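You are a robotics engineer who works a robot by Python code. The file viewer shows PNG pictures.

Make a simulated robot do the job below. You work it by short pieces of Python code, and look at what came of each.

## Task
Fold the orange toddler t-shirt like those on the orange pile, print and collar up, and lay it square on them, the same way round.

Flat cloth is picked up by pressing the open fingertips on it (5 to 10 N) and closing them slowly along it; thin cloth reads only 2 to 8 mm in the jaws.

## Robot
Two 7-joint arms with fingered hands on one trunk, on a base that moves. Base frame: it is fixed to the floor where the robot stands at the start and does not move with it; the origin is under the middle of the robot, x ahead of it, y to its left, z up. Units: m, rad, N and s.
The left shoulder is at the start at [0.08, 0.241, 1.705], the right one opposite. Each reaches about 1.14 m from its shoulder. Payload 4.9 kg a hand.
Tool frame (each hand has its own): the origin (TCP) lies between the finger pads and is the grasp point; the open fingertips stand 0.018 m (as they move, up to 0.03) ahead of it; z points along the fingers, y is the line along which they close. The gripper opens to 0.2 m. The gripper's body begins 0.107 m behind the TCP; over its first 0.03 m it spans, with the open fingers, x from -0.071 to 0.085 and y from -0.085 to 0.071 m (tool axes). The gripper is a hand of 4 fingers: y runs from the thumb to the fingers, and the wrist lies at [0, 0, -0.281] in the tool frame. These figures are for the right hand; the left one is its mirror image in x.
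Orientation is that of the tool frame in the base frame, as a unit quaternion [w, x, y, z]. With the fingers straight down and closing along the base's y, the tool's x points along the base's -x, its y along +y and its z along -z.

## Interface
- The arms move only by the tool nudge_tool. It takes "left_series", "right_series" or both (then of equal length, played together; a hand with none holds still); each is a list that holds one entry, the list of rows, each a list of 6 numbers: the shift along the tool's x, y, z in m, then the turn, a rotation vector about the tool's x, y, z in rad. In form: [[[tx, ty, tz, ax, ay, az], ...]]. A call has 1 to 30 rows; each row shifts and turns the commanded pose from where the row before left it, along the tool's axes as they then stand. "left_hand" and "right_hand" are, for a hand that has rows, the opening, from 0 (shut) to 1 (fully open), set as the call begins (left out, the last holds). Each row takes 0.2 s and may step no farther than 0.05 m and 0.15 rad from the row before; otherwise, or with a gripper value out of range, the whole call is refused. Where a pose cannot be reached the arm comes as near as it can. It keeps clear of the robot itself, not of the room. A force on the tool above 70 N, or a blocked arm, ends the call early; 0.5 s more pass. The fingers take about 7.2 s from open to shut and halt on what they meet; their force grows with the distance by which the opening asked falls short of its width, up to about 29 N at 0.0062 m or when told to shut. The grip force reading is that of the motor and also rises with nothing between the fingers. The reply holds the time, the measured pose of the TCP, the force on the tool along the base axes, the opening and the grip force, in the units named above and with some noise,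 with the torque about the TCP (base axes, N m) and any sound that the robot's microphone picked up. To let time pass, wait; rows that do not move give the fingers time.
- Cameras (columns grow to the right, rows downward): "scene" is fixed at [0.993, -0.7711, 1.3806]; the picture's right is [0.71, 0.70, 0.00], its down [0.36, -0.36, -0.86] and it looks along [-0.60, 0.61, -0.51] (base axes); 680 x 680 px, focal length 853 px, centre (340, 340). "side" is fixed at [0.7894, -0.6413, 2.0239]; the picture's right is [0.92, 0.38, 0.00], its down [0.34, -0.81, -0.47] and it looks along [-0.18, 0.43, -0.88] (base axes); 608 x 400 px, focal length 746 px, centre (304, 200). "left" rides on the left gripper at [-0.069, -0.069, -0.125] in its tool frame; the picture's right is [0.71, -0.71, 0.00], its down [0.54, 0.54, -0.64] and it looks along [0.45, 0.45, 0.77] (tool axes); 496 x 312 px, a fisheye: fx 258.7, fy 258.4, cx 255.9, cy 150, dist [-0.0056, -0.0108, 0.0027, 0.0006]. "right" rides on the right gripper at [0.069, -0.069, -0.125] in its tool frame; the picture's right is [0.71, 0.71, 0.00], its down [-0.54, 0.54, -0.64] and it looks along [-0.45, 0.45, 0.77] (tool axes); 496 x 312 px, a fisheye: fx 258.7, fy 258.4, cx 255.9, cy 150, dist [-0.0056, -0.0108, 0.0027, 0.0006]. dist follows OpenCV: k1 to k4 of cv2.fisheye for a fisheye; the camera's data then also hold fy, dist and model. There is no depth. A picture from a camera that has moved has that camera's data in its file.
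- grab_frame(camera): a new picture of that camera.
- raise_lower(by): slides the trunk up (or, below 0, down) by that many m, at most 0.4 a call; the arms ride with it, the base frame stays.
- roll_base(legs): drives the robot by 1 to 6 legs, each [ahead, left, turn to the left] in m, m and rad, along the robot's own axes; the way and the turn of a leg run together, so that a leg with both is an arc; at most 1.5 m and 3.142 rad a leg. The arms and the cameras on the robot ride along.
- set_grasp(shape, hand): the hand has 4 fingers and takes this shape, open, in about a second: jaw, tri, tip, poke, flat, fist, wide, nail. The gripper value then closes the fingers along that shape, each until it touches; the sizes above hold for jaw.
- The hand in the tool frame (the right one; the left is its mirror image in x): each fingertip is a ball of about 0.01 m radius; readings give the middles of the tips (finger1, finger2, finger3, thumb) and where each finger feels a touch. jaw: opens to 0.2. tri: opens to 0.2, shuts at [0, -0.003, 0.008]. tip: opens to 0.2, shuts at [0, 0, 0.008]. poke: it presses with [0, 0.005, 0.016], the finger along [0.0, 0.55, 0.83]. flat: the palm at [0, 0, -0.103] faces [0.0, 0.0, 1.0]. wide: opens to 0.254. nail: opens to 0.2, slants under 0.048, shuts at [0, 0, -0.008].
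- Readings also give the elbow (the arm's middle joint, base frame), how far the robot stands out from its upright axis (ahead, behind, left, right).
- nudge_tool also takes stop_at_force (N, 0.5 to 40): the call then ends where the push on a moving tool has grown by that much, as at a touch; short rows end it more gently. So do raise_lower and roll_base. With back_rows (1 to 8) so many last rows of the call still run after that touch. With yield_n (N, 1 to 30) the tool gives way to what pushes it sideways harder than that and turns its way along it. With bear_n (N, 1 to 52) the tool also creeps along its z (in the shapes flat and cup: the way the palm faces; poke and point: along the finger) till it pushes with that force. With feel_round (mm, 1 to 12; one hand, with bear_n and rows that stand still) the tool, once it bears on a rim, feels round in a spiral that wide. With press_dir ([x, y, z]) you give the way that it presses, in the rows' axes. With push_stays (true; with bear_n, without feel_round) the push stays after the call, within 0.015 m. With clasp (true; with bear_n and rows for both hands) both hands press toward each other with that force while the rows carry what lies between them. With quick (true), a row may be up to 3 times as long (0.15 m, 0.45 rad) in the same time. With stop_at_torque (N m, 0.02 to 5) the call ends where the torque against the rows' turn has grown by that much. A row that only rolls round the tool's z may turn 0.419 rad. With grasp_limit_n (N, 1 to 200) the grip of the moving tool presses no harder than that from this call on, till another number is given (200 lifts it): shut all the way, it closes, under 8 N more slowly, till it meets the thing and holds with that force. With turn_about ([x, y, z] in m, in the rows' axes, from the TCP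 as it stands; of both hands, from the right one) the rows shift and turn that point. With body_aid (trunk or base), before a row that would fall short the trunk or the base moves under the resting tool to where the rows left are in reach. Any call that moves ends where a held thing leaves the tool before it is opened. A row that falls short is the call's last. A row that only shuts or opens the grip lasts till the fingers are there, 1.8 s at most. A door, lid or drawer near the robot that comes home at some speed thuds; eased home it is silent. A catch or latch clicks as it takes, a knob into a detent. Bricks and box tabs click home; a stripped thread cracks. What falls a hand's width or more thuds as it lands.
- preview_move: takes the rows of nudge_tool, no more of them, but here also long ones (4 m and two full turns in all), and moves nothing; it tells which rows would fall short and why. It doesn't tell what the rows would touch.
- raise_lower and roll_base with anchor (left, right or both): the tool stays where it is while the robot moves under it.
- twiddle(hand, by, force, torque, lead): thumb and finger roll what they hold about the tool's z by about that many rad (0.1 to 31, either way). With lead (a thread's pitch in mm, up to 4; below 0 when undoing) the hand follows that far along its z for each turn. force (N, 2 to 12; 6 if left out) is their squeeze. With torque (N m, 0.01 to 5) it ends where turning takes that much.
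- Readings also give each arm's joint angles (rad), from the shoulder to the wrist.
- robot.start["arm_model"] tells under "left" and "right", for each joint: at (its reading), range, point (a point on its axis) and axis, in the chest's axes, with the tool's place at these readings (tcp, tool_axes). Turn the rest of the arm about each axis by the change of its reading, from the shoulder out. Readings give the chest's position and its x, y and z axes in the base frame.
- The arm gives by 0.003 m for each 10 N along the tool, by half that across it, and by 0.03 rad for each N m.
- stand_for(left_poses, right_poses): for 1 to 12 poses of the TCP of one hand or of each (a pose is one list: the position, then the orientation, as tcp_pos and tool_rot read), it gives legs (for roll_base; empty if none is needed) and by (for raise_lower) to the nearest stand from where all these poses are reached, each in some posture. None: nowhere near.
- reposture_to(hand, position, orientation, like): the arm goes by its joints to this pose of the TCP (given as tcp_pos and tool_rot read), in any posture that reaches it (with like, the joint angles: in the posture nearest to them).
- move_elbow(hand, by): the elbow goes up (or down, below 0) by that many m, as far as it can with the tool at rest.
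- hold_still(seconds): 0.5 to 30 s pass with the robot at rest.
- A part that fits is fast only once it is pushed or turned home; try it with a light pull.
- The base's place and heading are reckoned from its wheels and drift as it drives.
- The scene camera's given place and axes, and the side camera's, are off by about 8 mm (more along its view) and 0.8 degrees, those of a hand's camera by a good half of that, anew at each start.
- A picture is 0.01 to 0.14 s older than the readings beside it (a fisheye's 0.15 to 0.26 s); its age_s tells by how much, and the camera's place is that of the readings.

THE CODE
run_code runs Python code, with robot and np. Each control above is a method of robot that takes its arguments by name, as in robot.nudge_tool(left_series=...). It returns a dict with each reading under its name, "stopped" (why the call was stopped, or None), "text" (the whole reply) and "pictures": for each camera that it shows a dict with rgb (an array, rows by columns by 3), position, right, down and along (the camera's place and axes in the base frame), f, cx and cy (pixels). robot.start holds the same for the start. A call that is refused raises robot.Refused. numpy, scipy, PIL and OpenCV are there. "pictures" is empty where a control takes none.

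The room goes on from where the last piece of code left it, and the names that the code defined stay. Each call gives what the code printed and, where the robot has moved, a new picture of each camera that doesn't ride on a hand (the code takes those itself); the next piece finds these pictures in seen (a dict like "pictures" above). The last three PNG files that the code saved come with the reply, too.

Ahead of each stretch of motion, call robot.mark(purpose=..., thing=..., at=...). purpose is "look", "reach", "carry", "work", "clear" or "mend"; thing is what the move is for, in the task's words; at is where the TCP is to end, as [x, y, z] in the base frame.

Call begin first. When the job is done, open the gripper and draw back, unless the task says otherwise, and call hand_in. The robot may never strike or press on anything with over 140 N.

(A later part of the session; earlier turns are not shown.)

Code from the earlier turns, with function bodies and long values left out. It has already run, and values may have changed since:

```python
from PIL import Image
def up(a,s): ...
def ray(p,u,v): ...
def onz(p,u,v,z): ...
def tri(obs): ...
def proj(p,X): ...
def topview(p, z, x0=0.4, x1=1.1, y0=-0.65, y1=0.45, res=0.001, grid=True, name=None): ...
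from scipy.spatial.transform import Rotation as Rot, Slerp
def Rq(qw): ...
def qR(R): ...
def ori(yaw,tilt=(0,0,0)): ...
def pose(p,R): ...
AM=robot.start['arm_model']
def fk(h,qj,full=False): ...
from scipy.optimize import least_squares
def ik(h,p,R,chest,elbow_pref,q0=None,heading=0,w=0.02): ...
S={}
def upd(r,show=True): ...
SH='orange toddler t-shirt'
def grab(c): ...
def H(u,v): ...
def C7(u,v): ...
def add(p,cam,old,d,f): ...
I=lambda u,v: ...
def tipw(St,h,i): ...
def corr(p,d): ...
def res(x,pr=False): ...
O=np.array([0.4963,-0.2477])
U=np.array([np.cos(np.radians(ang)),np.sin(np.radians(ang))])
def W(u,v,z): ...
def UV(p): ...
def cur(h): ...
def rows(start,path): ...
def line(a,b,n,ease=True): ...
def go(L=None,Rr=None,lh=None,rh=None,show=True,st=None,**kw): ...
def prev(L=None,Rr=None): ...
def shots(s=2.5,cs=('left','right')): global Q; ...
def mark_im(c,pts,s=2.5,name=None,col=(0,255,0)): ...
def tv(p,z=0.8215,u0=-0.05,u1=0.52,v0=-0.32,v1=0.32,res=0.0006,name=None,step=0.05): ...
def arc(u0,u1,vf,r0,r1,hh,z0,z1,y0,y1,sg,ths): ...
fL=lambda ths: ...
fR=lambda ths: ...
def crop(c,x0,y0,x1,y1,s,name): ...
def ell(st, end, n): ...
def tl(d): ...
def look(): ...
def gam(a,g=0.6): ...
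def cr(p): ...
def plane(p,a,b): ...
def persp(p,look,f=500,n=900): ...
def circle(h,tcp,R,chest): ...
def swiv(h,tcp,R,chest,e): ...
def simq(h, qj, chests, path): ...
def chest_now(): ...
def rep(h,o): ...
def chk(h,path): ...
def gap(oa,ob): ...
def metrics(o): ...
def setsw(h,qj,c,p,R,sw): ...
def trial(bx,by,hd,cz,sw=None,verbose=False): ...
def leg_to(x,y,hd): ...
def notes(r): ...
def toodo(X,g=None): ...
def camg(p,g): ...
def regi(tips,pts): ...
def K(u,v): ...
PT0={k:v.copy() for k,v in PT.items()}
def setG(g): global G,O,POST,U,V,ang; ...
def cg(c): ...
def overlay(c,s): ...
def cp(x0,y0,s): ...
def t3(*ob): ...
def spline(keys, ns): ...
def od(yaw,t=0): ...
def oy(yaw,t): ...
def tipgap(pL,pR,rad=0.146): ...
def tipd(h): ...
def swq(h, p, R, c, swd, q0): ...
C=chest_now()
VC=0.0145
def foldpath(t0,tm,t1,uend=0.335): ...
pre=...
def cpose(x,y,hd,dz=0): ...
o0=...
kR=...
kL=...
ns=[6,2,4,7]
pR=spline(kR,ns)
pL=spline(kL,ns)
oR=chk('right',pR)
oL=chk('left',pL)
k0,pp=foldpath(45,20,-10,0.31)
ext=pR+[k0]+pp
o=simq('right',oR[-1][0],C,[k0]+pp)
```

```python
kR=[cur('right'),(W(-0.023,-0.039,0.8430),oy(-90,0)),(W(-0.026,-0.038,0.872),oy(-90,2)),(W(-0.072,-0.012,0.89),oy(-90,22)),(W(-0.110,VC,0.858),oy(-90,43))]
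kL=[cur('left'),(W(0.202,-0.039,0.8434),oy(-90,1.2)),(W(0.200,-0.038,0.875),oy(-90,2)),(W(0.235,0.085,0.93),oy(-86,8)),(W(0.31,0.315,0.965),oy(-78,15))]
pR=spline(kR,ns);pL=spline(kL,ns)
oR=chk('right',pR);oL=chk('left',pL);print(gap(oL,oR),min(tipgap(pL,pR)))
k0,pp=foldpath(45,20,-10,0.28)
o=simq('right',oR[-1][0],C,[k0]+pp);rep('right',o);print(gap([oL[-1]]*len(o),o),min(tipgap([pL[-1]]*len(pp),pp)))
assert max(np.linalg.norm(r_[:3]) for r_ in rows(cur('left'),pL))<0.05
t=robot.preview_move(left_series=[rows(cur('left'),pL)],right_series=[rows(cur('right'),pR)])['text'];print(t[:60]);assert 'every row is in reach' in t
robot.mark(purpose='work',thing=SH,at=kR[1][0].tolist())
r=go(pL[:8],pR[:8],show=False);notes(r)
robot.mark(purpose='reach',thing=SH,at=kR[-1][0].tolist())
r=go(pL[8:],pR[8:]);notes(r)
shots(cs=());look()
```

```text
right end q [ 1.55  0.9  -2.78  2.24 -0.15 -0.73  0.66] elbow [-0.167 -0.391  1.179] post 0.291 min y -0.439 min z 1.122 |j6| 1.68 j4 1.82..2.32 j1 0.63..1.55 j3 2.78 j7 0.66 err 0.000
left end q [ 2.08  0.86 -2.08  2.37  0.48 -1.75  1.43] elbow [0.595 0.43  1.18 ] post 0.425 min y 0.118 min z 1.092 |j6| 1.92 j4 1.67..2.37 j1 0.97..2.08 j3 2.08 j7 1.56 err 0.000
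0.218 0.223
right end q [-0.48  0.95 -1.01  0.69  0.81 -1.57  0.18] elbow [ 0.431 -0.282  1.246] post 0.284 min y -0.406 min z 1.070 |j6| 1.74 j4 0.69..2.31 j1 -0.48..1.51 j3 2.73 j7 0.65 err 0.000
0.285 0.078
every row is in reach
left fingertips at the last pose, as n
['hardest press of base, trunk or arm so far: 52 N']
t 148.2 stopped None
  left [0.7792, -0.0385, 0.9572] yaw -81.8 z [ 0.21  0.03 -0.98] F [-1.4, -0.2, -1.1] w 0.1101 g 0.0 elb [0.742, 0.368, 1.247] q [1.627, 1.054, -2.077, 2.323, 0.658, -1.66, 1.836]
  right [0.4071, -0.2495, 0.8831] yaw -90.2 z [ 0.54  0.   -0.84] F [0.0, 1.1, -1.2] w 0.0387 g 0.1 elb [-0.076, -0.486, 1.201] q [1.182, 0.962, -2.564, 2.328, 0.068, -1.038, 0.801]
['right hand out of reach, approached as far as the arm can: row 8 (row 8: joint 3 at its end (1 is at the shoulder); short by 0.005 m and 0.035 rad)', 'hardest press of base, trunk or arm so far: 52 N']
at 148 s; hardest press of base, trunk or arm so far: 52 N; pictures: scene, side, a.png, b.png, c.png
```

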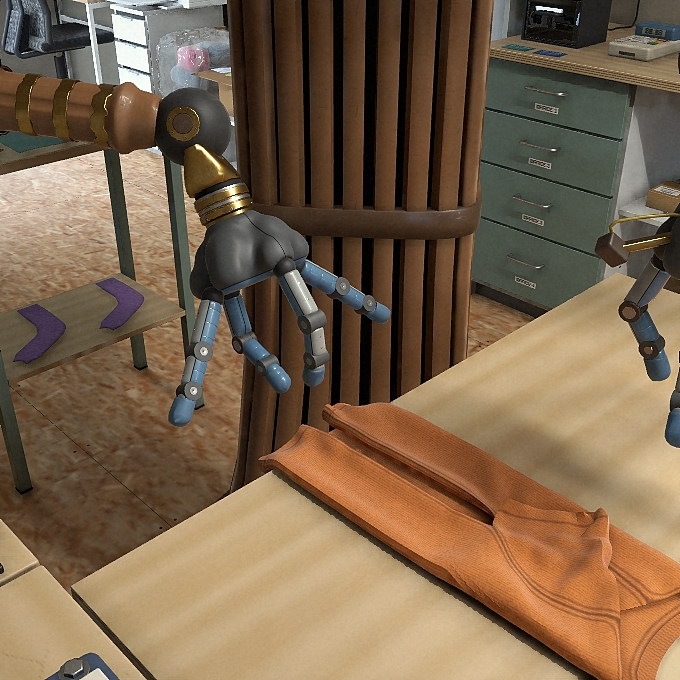

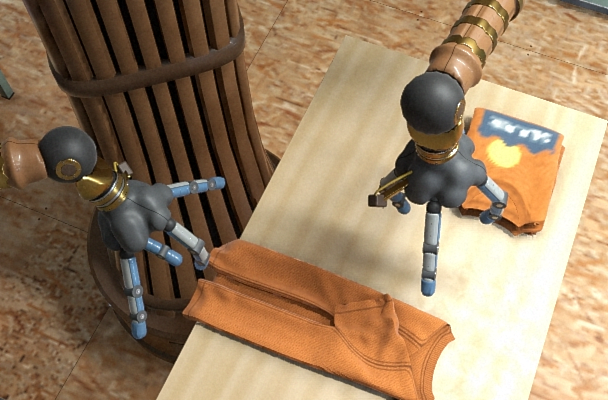

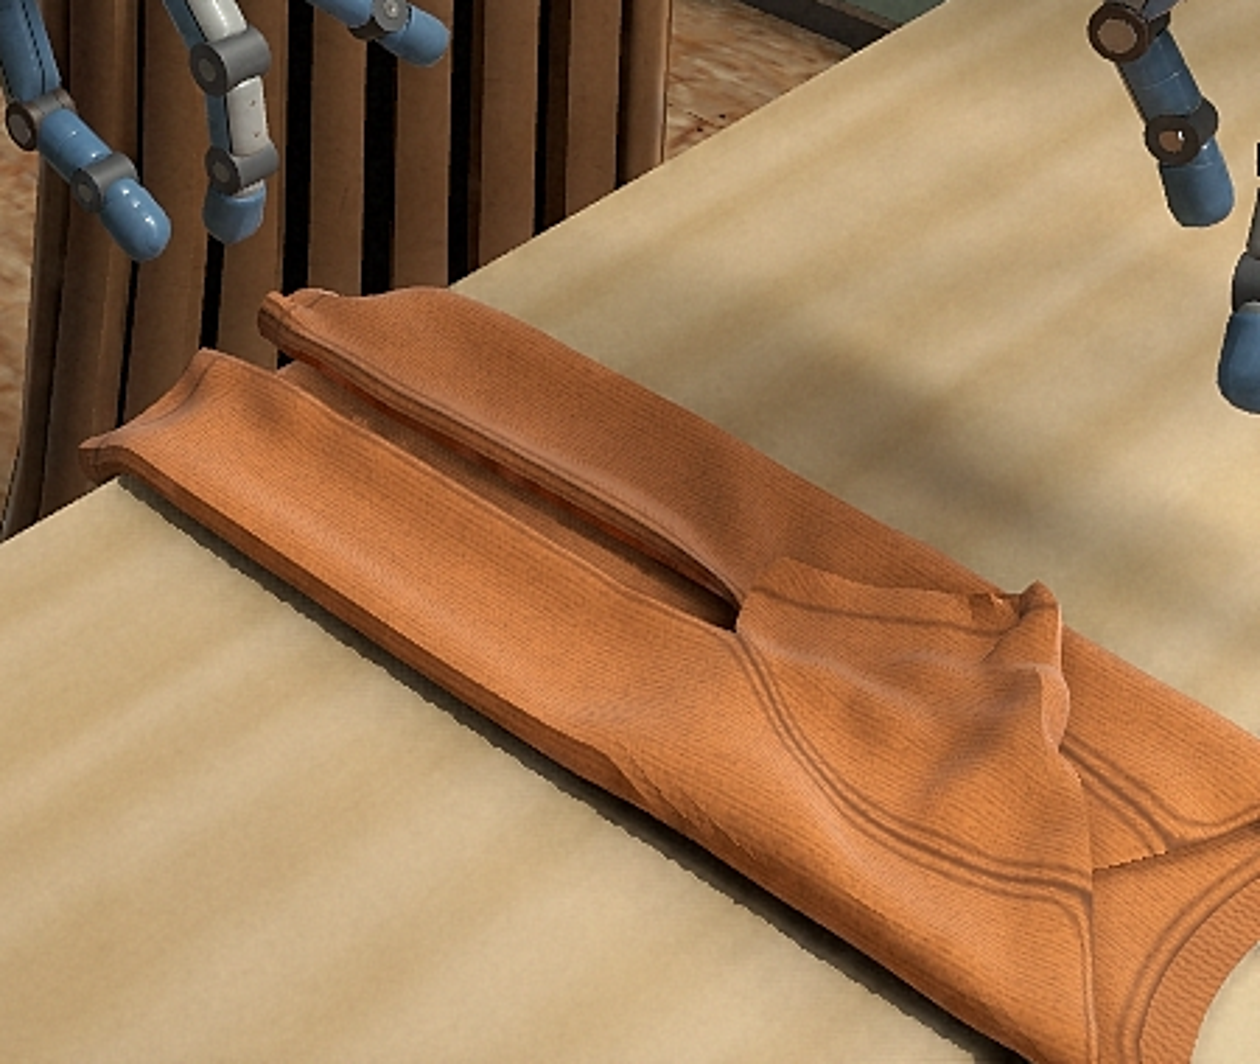

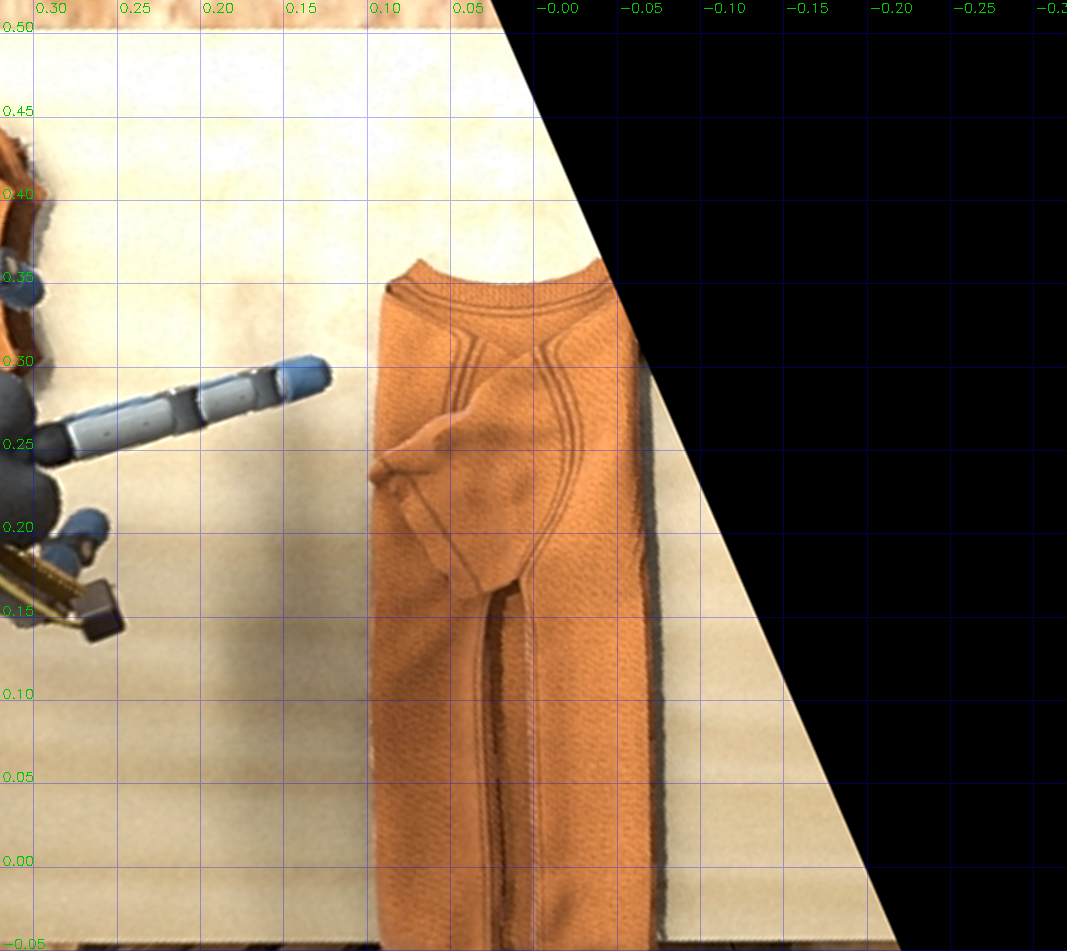

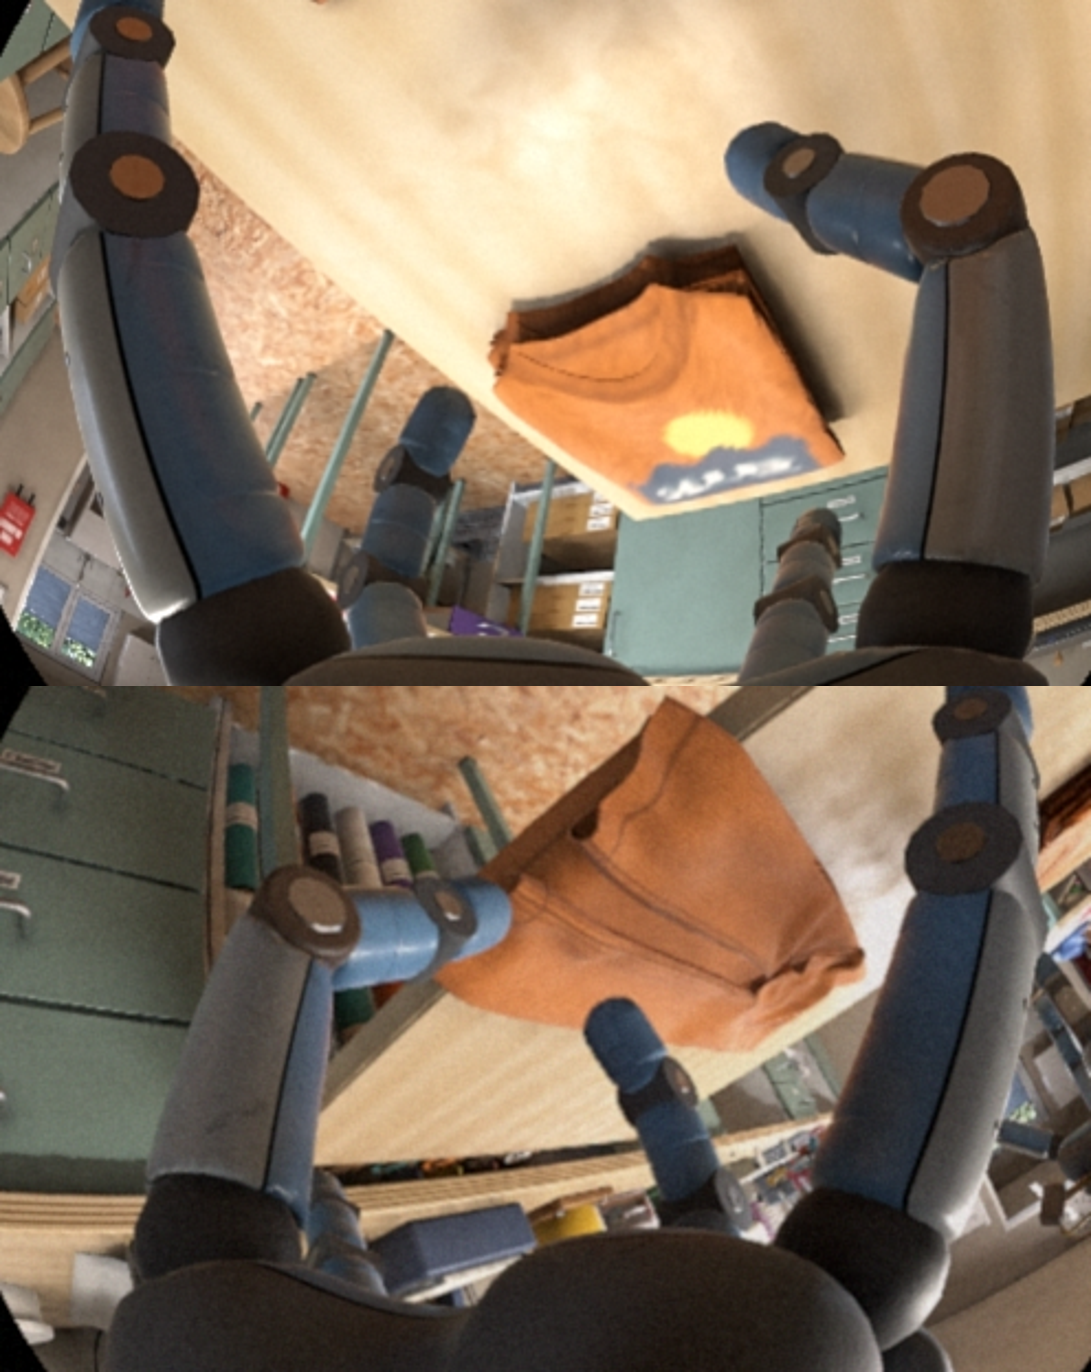

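```python
crop('scene',230,340,430,520,5,'a.png');crop('side',150,200,290,340,7,'b.png');crop('right',170,0,370,180,5,'c.png')
C=chest_now();print(C)
for dz in(0,-0.06,-0.12):
  for t in(40,45):
    print(dz,t);q0=np.array(S['right_joint angles'])
    for sw in(0,20,40,60,80,100):
        q,e,d=swq('right',W(-0.068,VC,0.825),oy(-90,t),(C[0]+[0,0,dz],C[1]),sw,q0)
        print('  ',sw,q.round(2),e.round(2),round(d,2))
```

```text
(array([0.2056, 0.0435, 1.4858]), -50.42112524029554)
0 40
   0 [ 2.64  0.59 -3.15  2.13  0.3  -0.91 -0.48] [-0.13 -0.09  1.09] 0.49
   20 [ 2.12  0.62 -2.91  2.13  0.19 -0.83 -0.08] [-0.16 -0.21  1.1 ] 0.49
   40 [ 1.67  0.72 -2.74  2.13  0.04 -0.79  0.36] [-0.14 -0.33  1.13] 0.49
   60 [ 1.29  0.85 -2.66  2.13 -0.12 -0.8   0.8 ] [-0.09 -0.43  1.16] 0.49
   80 [ 0.97  0.99 -2.65  2.13 -0.26 -0.87  1.22] [-0.01 -0.51  1.21] 0.49
   100 [ 0.67  1.12 -2.68  2.13 -0.34 -0.96  1.6 ] [ 0.1  -0.55  1.26] 0.49
0 45
   0 [ 2.68  0.62 -3.15  2.11  0.41 -0.79 -0.59] [-0.14 -0.08  1.1 ] 0.5
   20 [ 2.18  0.65 -2.94  2.11  0.23 -0.69 -0.15] [-0.17 -0.19  1.11] 0.5
   40 [ 1.74  0.73 -2.79  2.11 -0.01 -0.65  0.36] [-0.16 -0.31  1.13] 0.5
   60 [ 1.36  0.85 -2.71  2.11 -0.25 -0.7   0.86] [-0.11 -0.42  1.16] 0.5
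   80 [ 1.03  0.97 -2.7   2.11 -0.42 -0.8   1.29] [-0.03 -0.5   1.2 ] 0.5
   100 [ 0.72  1.1  -2.73  2.11 -0.5  -0.94  1.66] [ 0.08 -0.55  1.25] 0.5
-0.06 40
   0 [ 2.64  0.6  -3.15  2.28  0.27 -1.04 -0.43] [-0.13 -0.09  1.03] 0.43
   20 [ 2.11  0.64 -2.88  2.28  0.19 -0.96 -0.05] [-0.16 -0.21  1.04] 0.43
   40 [ 1.66  0.74 -2.7   2.28  0.08 -0.92  0.35] [-0.15 -0.34  1.07] 0.43
   60 [ 1.29  0.89 -2.61  2.28 -0.05 -0.92  0.76] [-0.1  -0.45  1.12] 0.43
   80 [ 0.97  1.05 -2.6   2.28 -0.17 -0.95  1.17] [-0.01 -0.53  1.17] 0.43
   100 [ 0.68  1.2  -2.64  2.28 -0.26 -1.02  1.55] [ 0.1  -0.57  1.23] 0.43
-0.06 45
   0 [ 2.68  0.64 -3.15  2.26  0.36 -0.91 -0.52] [-0.14 -0.07  1.04] 0.44
   20 [ 2.18  0.67 -2.92  2.26  0.22 -0.82 -0.11] [-0.18 -0.2   1.05] 0.44
   40 [ 1.74  0.77 -2.76  2.26  0.03 -0.78  0.34] [-0.17 -0.32  1.08] 0.44
   60 [ 1.36  0.89 -2.67  2.26 -0.17 -0.8   0.8 ] [-0.12 -0.43  1.12] 0.44
   80 [ 1.03  1.04 -2.66  2.26 -0.33 -0.88  1.22] [-0.03 -0.52  1.17] 0.44
   100 [ 0.73  1.17 -2.69  2.26 -0.42 -1.    1.6 ] [ 0.07 -0.56  1.22] 0.44
-0.12 40
   0 [ 2.64  0.58 -3.15  2.42  0.25 -1.19 -0.39] [-0.13 -0.09  0.97] 0.38
   20 [ 2.09  0.63 -2.84  2.42  0.2  -1.11 -0.03] [-0.16 -0.22  0.98] 0.38
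   40 [ 1.63  0.76 -2.64  2.42  0.12 -1.06  0.35] [-0.15 -0.35  1.02] 0.38
   60 [ 1.27  0.92 -2.55  2.42  0.02 -1.03  0.73] [-0.1  -0.46  1.07] 0.38
   80 [ 0.97  1.1  -2.54  2.42 -0.08 -1.04  1.12] [-0.01 -0.54  1.14] 0.38
   100 [ 0.68  1.28 -2.58  2.42 -0.17 -1.09  1.51] [ 0.09 -0.58  1.2 ] 0.38
-0.12 45
   0 [ 2.68  0.64 -3.15  2.41  0.33 -1.05 -0.46] [-0.14 -0.07  0.98] 0.39
   20 [ 2.16  0.68 -2.89  2.41  0.22 -0.96 -0.08] [-0.18 -0.2   0.99] 0.39
   40 [ 1.72  0.78 -2.71  2.41  0.07 -0.91  0.33] [-0.17 -0.33  1.02] 0.39
   60 [ 1.35  0.93 -2.62  2.41 -0.09 -0.91  0.75] [-0.12 -0.45  1.07] 0.39
   80 [ 1.03  1.09 -2.6   2.41 -0.23 -0.97  1.16] [-0.04 -0.53  1.13] 0.39
   100 [ 0.73  1.25 -2.64  2.41 -0.34 -1.06  1.54] [ 0.07 -0.58  1.19] 0.39
at 148 s; hardest press of base, trunk or arm so far: 52 N; pictures: a.png, b.png, c.png
```

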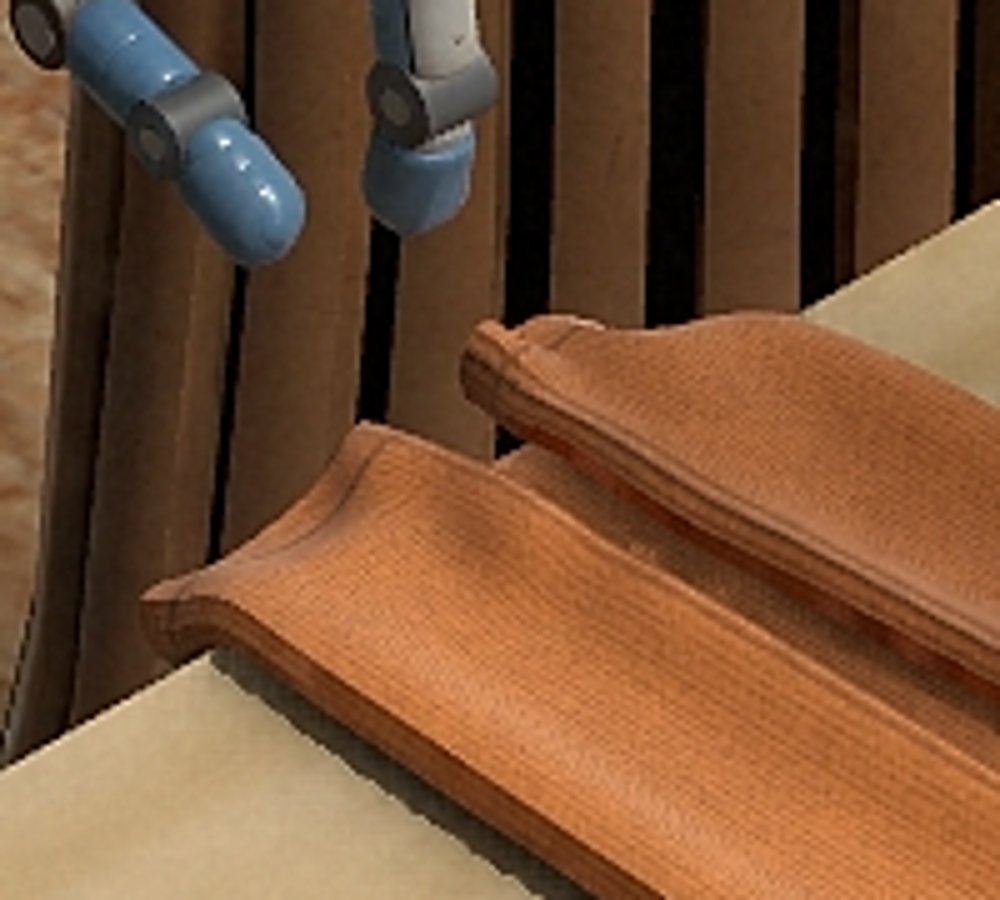

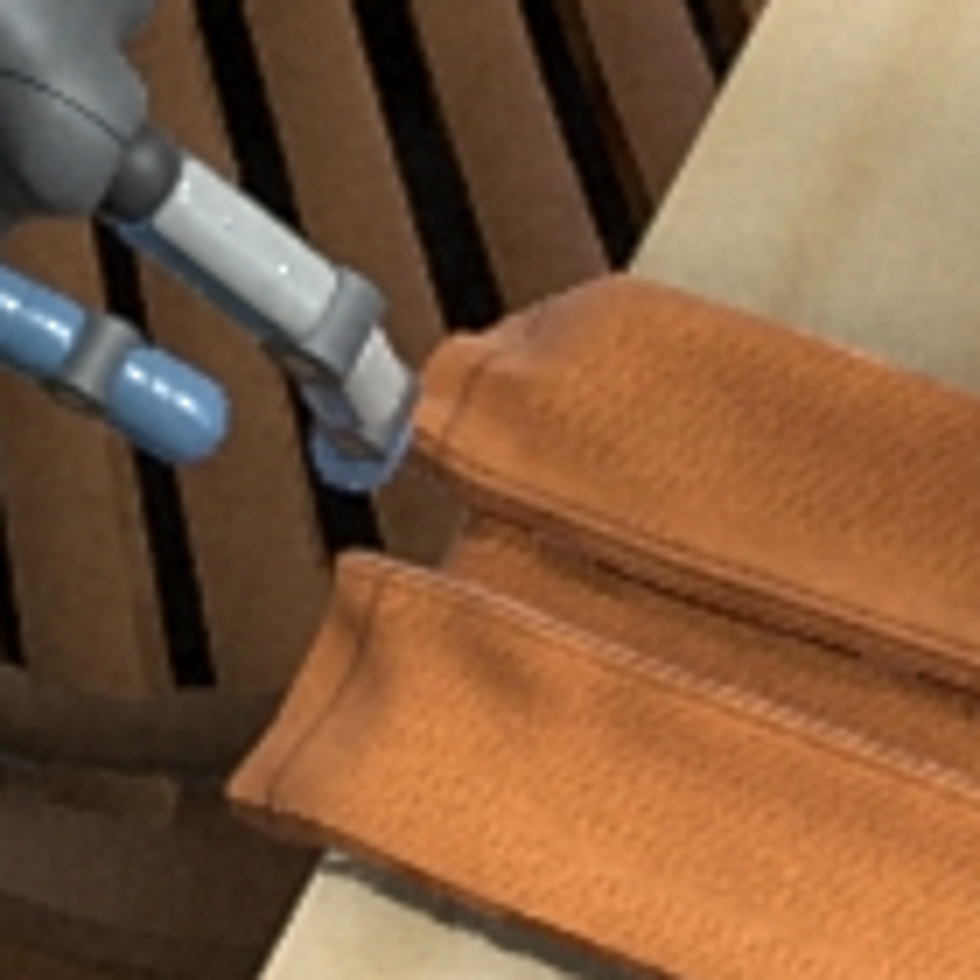

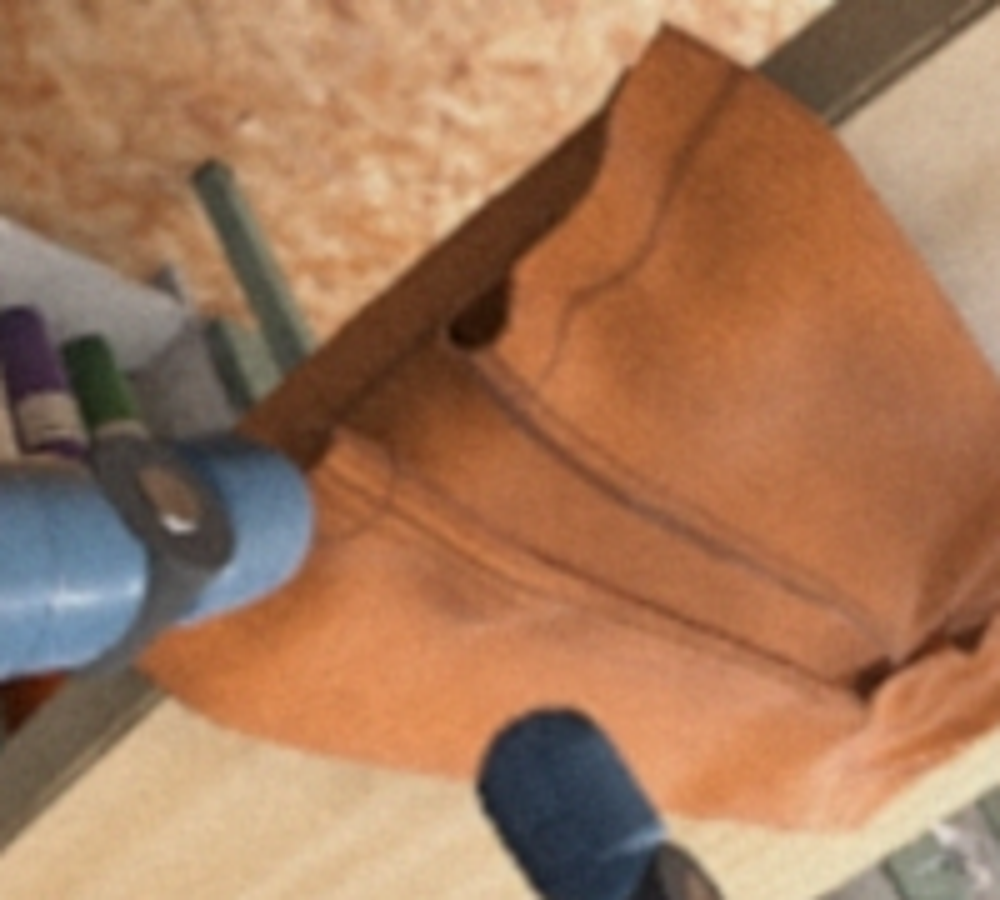

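```python
A_=cp(230,340,5);B_=cp(150,200,7);C_=cp(170,0,5)
print('Rflap inner',t3((Q['scene'],*A_(362,424)),(Q['side'],*B_(343,555)),(Q['right'],*C_(338,428))))
print('Lflap inner',t3((Q['scene'],*A_(478,328)),(Q['right'],*C_(478,350))))
print('R corner',t3((Q['scene'],*A_(143,598)),(Q['side'],*B_(228,797)),(Q['right'],*C_(137,662))))
for nm,px in [('hem c',(345,322)),('hem l',(470,212)),('hem l2',(625,70)),('hem r',(240,425)),('stitch c',(400,365)),('Lcorner',(665,25)),('tab top edge',(900,78)),('tab low edge',(800,25)),('tab top r',(80,762)),('tab low r',(60,708))]:
    o,d=ray(Q['right'],*C_(*px));out=[]
    for u in(-0.043,-0.05,-0.06,-0.07,-0.08):
        s_=(u-(o[:2]-O)@U)/(d[:2]@U);X=o+d*s_;out.append((u,UV(X)[1],round(X[2],4)))
    print(nm,np.array(out).tolist())
print(UV(Q['right']['position']),Q['right']['position'])
for nm,c,px in [('sil side','side',B_(455,535)),('sil scene','scene',A_(510,455))]:
    o,d=ray(Q[c],*px);print(nm,[(z,UV(onz(Q[c],*px,z)).tolist()) for z in(0.826,0.82,0.815,0.81,0.80)])
```

```text
Rflap inner (array([-0.0762, -0.0022,  0.8223]), [0.0026, 0.0029, 0.0041])
Lflap inner (array([-0.0776,  0.0312,  0.8329]), [0.0003, 0.0003])
R corner (array([-0.0688, -0.0705,  0.8198]), [0.0033, 0.0043, 0.0061])
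hem c [[-0.043, -0.0019, 0.773], [-0.05, 0.0012, 0.7801], [-0.06, 0.0055, 0.7902], [-0.07, 0.0099, 0.8003], [-0.08, 0.0143, 0.8104]]
hem l [[-0.043, 0.0337, 0.7744], [-0.05, 0.0354, 0.7814], [-0.06, 0.0378, 0.7914], [-0.07, 0.0403, 0.8015], [-0.08, 0.0427, 0.8115]]
hem l2 [[-0.043, 0.0763, 0.7731], [-0.05, 0.0764, 0.7802], [-0.06, 0.0766, 0.7903], [-0.07, 0.0767, 0.8004], [-0.08, 0.0769, 0.8105]]
hem r [[-0.043, -0.0355, 0.7731], [-0.05, -0.0312, 0.7802], [-0.06, -0.025, 0.7903], [-0.07, -0.0188, 0.8004], [-0.08, -0.0126, 0.8105]]
stitch c [[-0.043, 0.0043, 0.7927], [-0.05, 0.0071, 0.799], [-0.06, 0.0111, 0.8081], [-0.07, 0.0152, 0.8171], [-0.08, 0.0192, 0.8262]]
Lcorner [[-0.043, 0.0885, 0.7706], [-0.05, 0.0882, 0.7778], [-0.06, 0.0877, 0.788], [-0.07, 0.0871, 0.7983], [-0.08, 0.0866, 0.8085]]
tab top edge [[-0.043, 0.113, 0.8172], [-0.05, 0.1117, 0.8226], [-0.06, 0.1099, 0.8303], [-0.07, 0.108, 0.838], [-0.08, 0.1062, 0.8457]]
tab low edge [[-0.043, 0.1073, 0.7931], [-0.05, 0.1062, 0.7995], [-0.06, 0.1047, 0.8085], [-0.07, 0.1031, 0.8175], [-0.08, 0.1016, 0.8265]]
tab top r [[-0.043, -0.1124, 0.8119], [-0.05, -0.1052, 0.8175], [-0.06, -0.0948, 0.8255], [-0.07, -0.0845, 0.8335], [-0.08, -0.0741, 0.8415]]
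tab low r [[-0.043, -0.1137, 0.7956], [-0.05, -0.1064, 0.8018], [-0.06, -0.096, 0.8107], [-0.07, -0.0856, 0.8196], [-0.08, -0.0752, 0.8285]]
[-0.228  0.079] [ 0.27441517 -0.17351738  0.95999782]
sil side [(0.826, [-0.0514, 0.0094]), (0.82, [-0.0531, 0.0114]), (0.815, [-0.0546, 0.013]), (0.81, [-0.0561, 0.0146]), (0.8, [-0.059, 0.0179])]
sil scene [(0.826, [-0.0445, 0.0099]), (0.82, [-0.0505, 0.0156]), (0.815, [-0.0555, 0.0203]), (0.81, [-0.0605, 0.025]), (0.8, [-0.0705, 0.0344])]
at 148 s; hardest press of base, trunk or arm so far: 52 N; pictures: none, as the robot has not moved
```

```python
def inplane(c,px,h,x=0):
    o,d=ray(Q[c],*px);p,R=cur(h);o=R.inv().apply(o-p);d=R.inv().apply(d);return (o+d*(x-o[0])/d[0]).round(4)
print('right thumb',[inplane('right',K(*p),'right',x) for p,x in[((480,915),0),((450,905),0.011),((315,910),0.012)]])
print('left thumb',[inplane('left',K(*p),'left',x) for p,x in[((755,160),0),((798,162),-0.011),((952,195),-0.012)]])
print('right scene',[inplane('scene',A_(*p),'right',x) for p,x in[((250,210),0),((150,148),-0.011),((38,25),-0.012)]])
def best(h,p,R,c,q0,sws=range(20,101,10)):
    rg=np.array(AM[h]['range']);out=[]
    for sw in sws:
        q,e,d=swq(h,p,R,c,sw,q0);out.append((round(float(np.minimum(q-rg[:,0],rg[:,1]-q).min()),2),sw,e.round(2).tolist()))
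    return max(out)
for t in(50,58):
  for dx,dy,dz in[(0,0,-0.2),(-0.06,0,-0.06),(-0.08,0.03,-0.06),(-0.12,0,0),(-0.12,0,-0.06),(0,0.1,-0.06),(0,0.14,-0.06),(0.03,0.16,-0.06),(-0.04,0.1,-0.06)]:
    c=(C[0]+[dx,dy,dz],C[1])
    print(t,dx,dy,dz,best('right',W(-0.04,VC,0.815),oy(-90,t),c,S['right_joint angles']),best('right',W(-0.07,VC,0.83),oy(-90,t),c,S['right_joint angles']),'end d',round(swq('right',W(0.28,VC,0.853),oy(-90,-10),c,50,[-0.48,0.95,-1.01,0.69,0.81,-1.57,0.18])[2],3))
```

```text
right thumb [array([ 0.    , -0.0297,  0.0103]), array([ 0.011 , -0.0444, -0.0167]), array([ 0.012 , -0.0701, -0.0514])]
left thumb [array([ 0.    , -0.0654,  0.0116]), array([-0.011 , -0.073 , -0.0203]), array([-0.012 , -0.0892, -0.0567])]
right scene [array([ 0.    , -0.0371,  0.008 ]), array([-0.011 , -0.0485, -0.0132]), array([-0.012 , -0.0715, -0.0475])]
50 0 0 -0.2 (0.06, 80, [-0.02, -0.55, 1.07]) (-0.01, 90, [-0.01, -0.57, 1.11]) end d 0.781
50 -0.06 0 -0.06 (0.06, 70, [-0.05, -0.49, 1.12]) (-0.0, 70, [-0.09, -0.49, 1.13]) end d 0.877
50 -0.08 0.03 -0.06 (0.13, 70, [-0.08, -0.46, 1.12]) (0.07, 70, [-0.11, -0.46, 1.13]) end d 0.898
50 -0.12 0 0 (0.17, 60, [-0.09, -0.44, 1.13]) (0.1, 70, [-0.08, -0.48, 1.17]) end d 0.954
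50 -0.12 0 -0.06 (0.21, 60, [-0.09, -0.46, 1.09]) (0.14, 70, [-0.08, -0.5, 1.13]) end d 0.933
50 0 0.1 -0.06 (0.06, 70, [-0.14, -0.33, 1.13]) (0.02, 70, [-0.17, -0.3, 1.13]) end d 0.836
50 0 0.14 -0.06 (0.13, 70, [-0.15, -0.28, 1.12]) (0.09, 70, [-0.18, -0.25, 1.13]) end d 0.845
50 0.03 0.16 -0.06 (0.12, 70, [-0.15, -0.23, 1.12]) (0.1, 70, [-0.18, -0.19, 1.13]) end d 0.823
50 -0.04 0.1 -0.06 (0.13, 70, [-0.13, -0.36, 1.12]) (0.09, 70, [-0.17, -0.34, 1.13]) end d 0.872
58 0 0 -0.2 (-0.04, 80, [-0.05, -0.53, 1.06]) (-0.1, 80, [-0.1, -0.52, 1.06]) end d 0.781
58 -0.06 0 -0.06 (-0.02, 80, [-0.03, -0.51, 1.14]) (-0.08, 80, [-0.07, -0.51, 1.15]) end d 0.877
58 -0.08 0.03 -0.06 (0.06, 70, [-0.1, -0.44, 1.11]) (-0.0, 70, [-0.14, -0.44, 1.12]) end d 0.898
58 -0.12 0 0 (0.1, 70, [-0.07, -0.46, 1.15]) (0.03, 70, [-0.1, -0.47, 1.16]) end d 0.954
58 -0.12 0 -0.06 (0.13, 70, [-0.07, -0.49, 1.11]) (0.06, 70, [-0.11, -0.49, 1.12]) end d 0.933
58 0 0.1 -0.06 (-0.01, 80, [-0.13, -0.35, 1.14]) (-0.04, 70, [-0.19, -0.27, 1.12]) end d 0.836
58 0 0.14 -0.06 (0.07, 70, [-0.16, -0.25, 1.11]) (0.04, 70, [-0.2, -0.22, 1.12]) end d 0.845
58 0.03 0.16 -0.06 (0.07, 70, [-0.16, -0.2, 1.11]) (0.04, 80, [-0.18, -0.21, 1.15]) end d 0.823
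58 -0.04 0.1 -0.06 (0.06, 70, [-0.15, -0.33, 1.11]) (0.02, 70, [-0.19, -0.31, 1.12]) end d 0.872
at 148 s; hardest press of base, trunk or arm so far: 52 N; pictures: none, as the robot has not moved
```

```python
print('leg foot',onz(Q['right'],*C_(210,168),0).round(3), [ (k,toodo(PT0[k]).round(3)) for k in('tNL','tNR','tFL','tFR')])
Image.fromarray(np.vstack([np.array(up(Q[c]['rgb'],2.2)) for c in('left','right')])).save('c.png')
up(Q['side']['rgb'][0:400,60:420],3).save('b.png')
for k in('tNL',):
    X=toodo(PT0[k])
    for ins in(0.03,0.05,0.08):
        print(ins,proj(Q['side'],[X[0]+ins,X[1]-ins,0]).round(),proj(Q['scene'],[X[0]+ins,X[1]-ins,0]).round())
```

```text
leg foot [ 0.953 -0.517  0.   ] [('tNL', array([0.458, 0.352, 0.818])), ('tNR', array([ 0.457, -0.557,  0.818])), ('tFL', array([1.007, 0.352, 0.818])), ('tFR', array([ 1.003, -0.557,  0.818]))]
0.03 [[340. 226.]] [[555. 662.]]
0.05 [[344. 234.]] [[558. 674.]]
0.08 [[350. 246.]] [[562. 693.]]
at 148 s; hardest press of base, trunk or arm so far: 52 N; pictures: c.png, b.png
```

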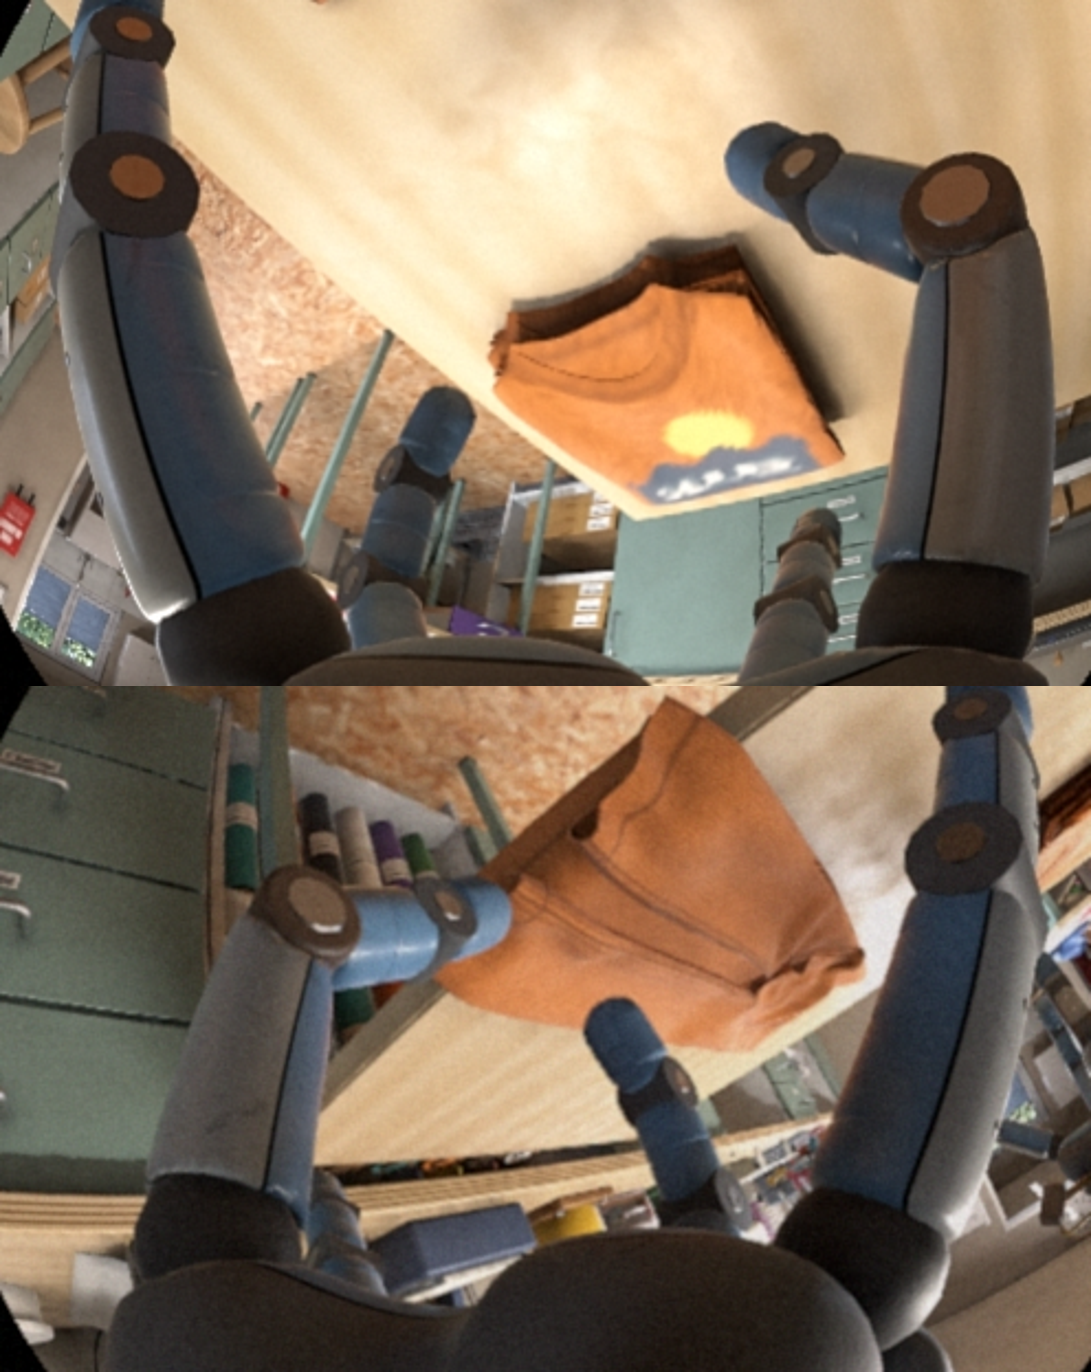

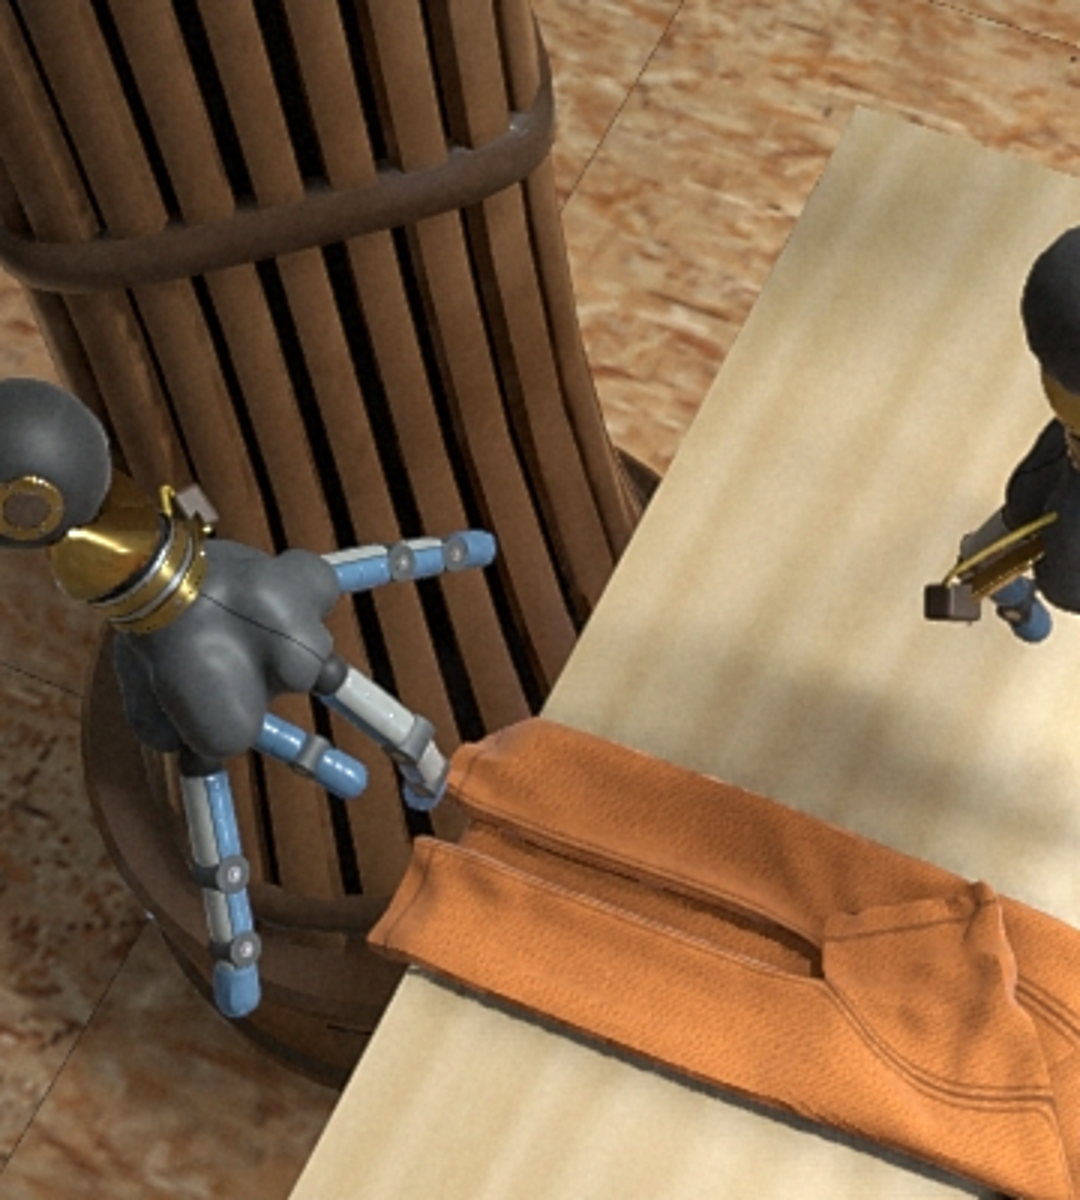

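```python
LEG=np.array([0.485,0.29])
qL0=np.array(S['left_joint angles']);qR0=np.array(S['right_joint angles'])
res=[]
for hd in(-50,-40,-30,-22):
  for y in(0.14,0.18,0.22,0.26):
    x=LEG[0]-np.sqrt(0.34**2-(LEG[1]-y)**2)
    for dz in(-0.05,-0.12):
      c=(np.array([x,y,C[0][2]+dz]),hd-0.4)
      a=best('right',W(-0.025,VC,0.82),oy(-90,54),c,qR0,range(50,101,10));b=best('right',W(-0.07,VC,0.83),oy(-90,52),c,qR0,range(50,101,10))
      d=swq('right',W(0.27,VC,0.853),oy(-90,-12),c,50,[-0.48,0.95,-1.01,0.69,0.81,-1.57,0.18])[2]
      n=best('left',W(0.085,VC,0.84),oy(-90,40),c,[1.0,0.52,-2.1,1.88,-0.2,-1.88,1.95],range(20,101,20))
      p=best('left',np.array([0.853,0.24,0.88]),oy(0,-45),c,[1.9,0.53,-1.59,1.62,1.31,-1.68,1.51],range(20,101,20))
      print(hd,round(x,3),y,dz,'scoop',a[:2],b[:2],'end %.3f'%d,'nose',n[:2],'pile',p[:2])
```

```text
-50 0.18 0.14 -0.05 scoop (0.09, 70) (0.03, 70) end 0.862 nose (0.24, 100) pile (-0.33, 100)
-50 0.18 0.14 -0.12 scoop (0.15, 70) (0.09, 70) end 0.840 nose (0.22, 100) pile (-0.36, 100)
-50 0.163 0.18 -0.05 scoop (0.19, 60) (0.13, 70) end 0.886 nose (0.33, 100) pile (-0.24, 100)
-50 0.163 0.18 -0.12 scoop (0.25, 60) (0.2, 70) end 0.864 nose (0.25, 100) pile (-0.27, 100)
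-50 0.152 0.22 -0.05 scoop (0.29, 60) (0.23, 60) end 0.906 nose (0.37, 100) pile (-0.15, 100)
-50 0.152 0.22 -0.12 scoop (0.35, 60) (0.3, 60) end 0.885 nose (0.29, 100) pile (-0.18, 100)
-50 0.146 0.26 -0.05 scoop (0.38, 60) (0.32, 60) end 0.923 nose (0.41, 100) pile (-0.07, 100)
-50 0.146 0.26 -0.12 scoop (0.44, 60) (0.37, 70) end 0.902 nose (0.32, 100) pile (-0.1, 100)
-40 0.18 0.14 -0.05 scoop (-0.02, 80) (-0.08, 80) end 0.823 nose (0.33, 100) pile (-0.06, 100)
-40 0.18 0.14 -0.12 scoop (0.04, 70) (-0.02, 80) end 0.800 nose (0.26, 100) pile (-0.09, 100)
-40 0.163 0.18 -0.05 scoop (0.08, 70) (0.03, 70) end 0.846 nose (0.38, 100) pile (0.04, 100)
-40 0.163 0.18 -0.12 scoop (0.14, 70) (0.09, 70) end 0.823 nose (0.29, 100) pile (0.01, 100)
-40 0.152 0.22 -0.05 scoop (0.17, 70) (0.11, 80) end 0.866 nose (0.42, 100) pile (0.12, 100)
-40 0.152 0.22 -0.12 scoop (0.23, 70) (0.17, 80) end 0.844 nose (0.33, 100) pile (0.09, 100)
-40 0.146 0.26 -0.05 scoop (0.25, 70) (0.19, 80) end 0.883 nose (0.46, 100) pile (0.21, 100)
-40 0.146 0.26 -0.12 scoop (0.28, 80) (0.24, 80) end 0.861 nose (0.37, 100) pile (0.18, 100)
-30 0.18 0.14 -0.05 scoop (-0.12, 80) (-0.17, 90) end 0.783 nose (0.38, 100) pile (0.22, 100)
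-30 0.18 0.14 -0.12 scoop (-0.06, 80) (-0.12, 90) end 0.759 nose (0.3, 100) pile (0.19, 100)
-30 0.163 0.18 -0.05 scoop (-0.02, 80) (-0.08, 90) end 0.806 nose (0.42, 100) pile (0.31, 100)
-30 0.163 0.18 -0.12 scoop (0.04, 80) (-0.02, 90) end 0.782 nose (0.34, 100) pile (0.28, 100)
-30 0.152 0.22 -0.05 scoop (0.07, 80) (0.01, 90) end 0.826 nose (0.47, 100) pile (0.4, 100)
-30 0.152 0.22 -0.12 scoop (0.1, 90) (0.05, 90) end 0.802 nose (0.38, 100) pile (0.37, 100)
-30 0.146 0.26 -0.05 scoop (0.11, 90) (0.06, 90) end 0.842 nose (0.52, 100) pile (0.43, 100)
-30 0.146 0.26 -0.12 scoop (0.17, 90) (0.11, 100) end 0.819 nose (0.43, 100) pile (0.45, 100)
-22 0.18 0.14 -0.05 scoop (-0.19, 90) (-0.24, 100) end 0.752 nose (0.42, 100) pile (0.43, 100)
-22 0.18 0.14 -0.12 scoop (-0.14, 90) (-0.19, 100) end 0.726 nose (0.34, 100) pile (0.41, 100)
-22 0.163 0.18 -0.05 scoop (-0.09, 90) (-0.14, 100) end 0.774 nose (0.47, 100) pile (0.44, 100)
-22 0.163 0.18 -0.12 scoop (-0.07, 100) (-0.12, 100) end 0.749 nose (0.38, 100) pile (0.51, 100)
-22 0.152 0.22 -0.05 scoop (-0.04, 100) (-0.09, 100) end 0.794 nose (0.52, 100) pile (0.51, 80)
-22 0.152 0.22 -0.12 scoop (0.01, 100) (-0.11, 100) end 0.769 nose (0.43, 100) pile (0.51, 100)
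-22 0.146 0.26 -0.05 scoop (0.03, 100) (-0.08, 100) end 0.810 nose (0.58, 100) pile (0.6, 80)
-22 0.146 0.26 -0.12 scoop (0.05, 100) (-0.1, 100) end 0.786 nose (0.47, 100) pile (0.57, 80)
at 148 s; hardest press of base, trunk or arm so far: 52 N; pictures: none, as the robot has not moved
```

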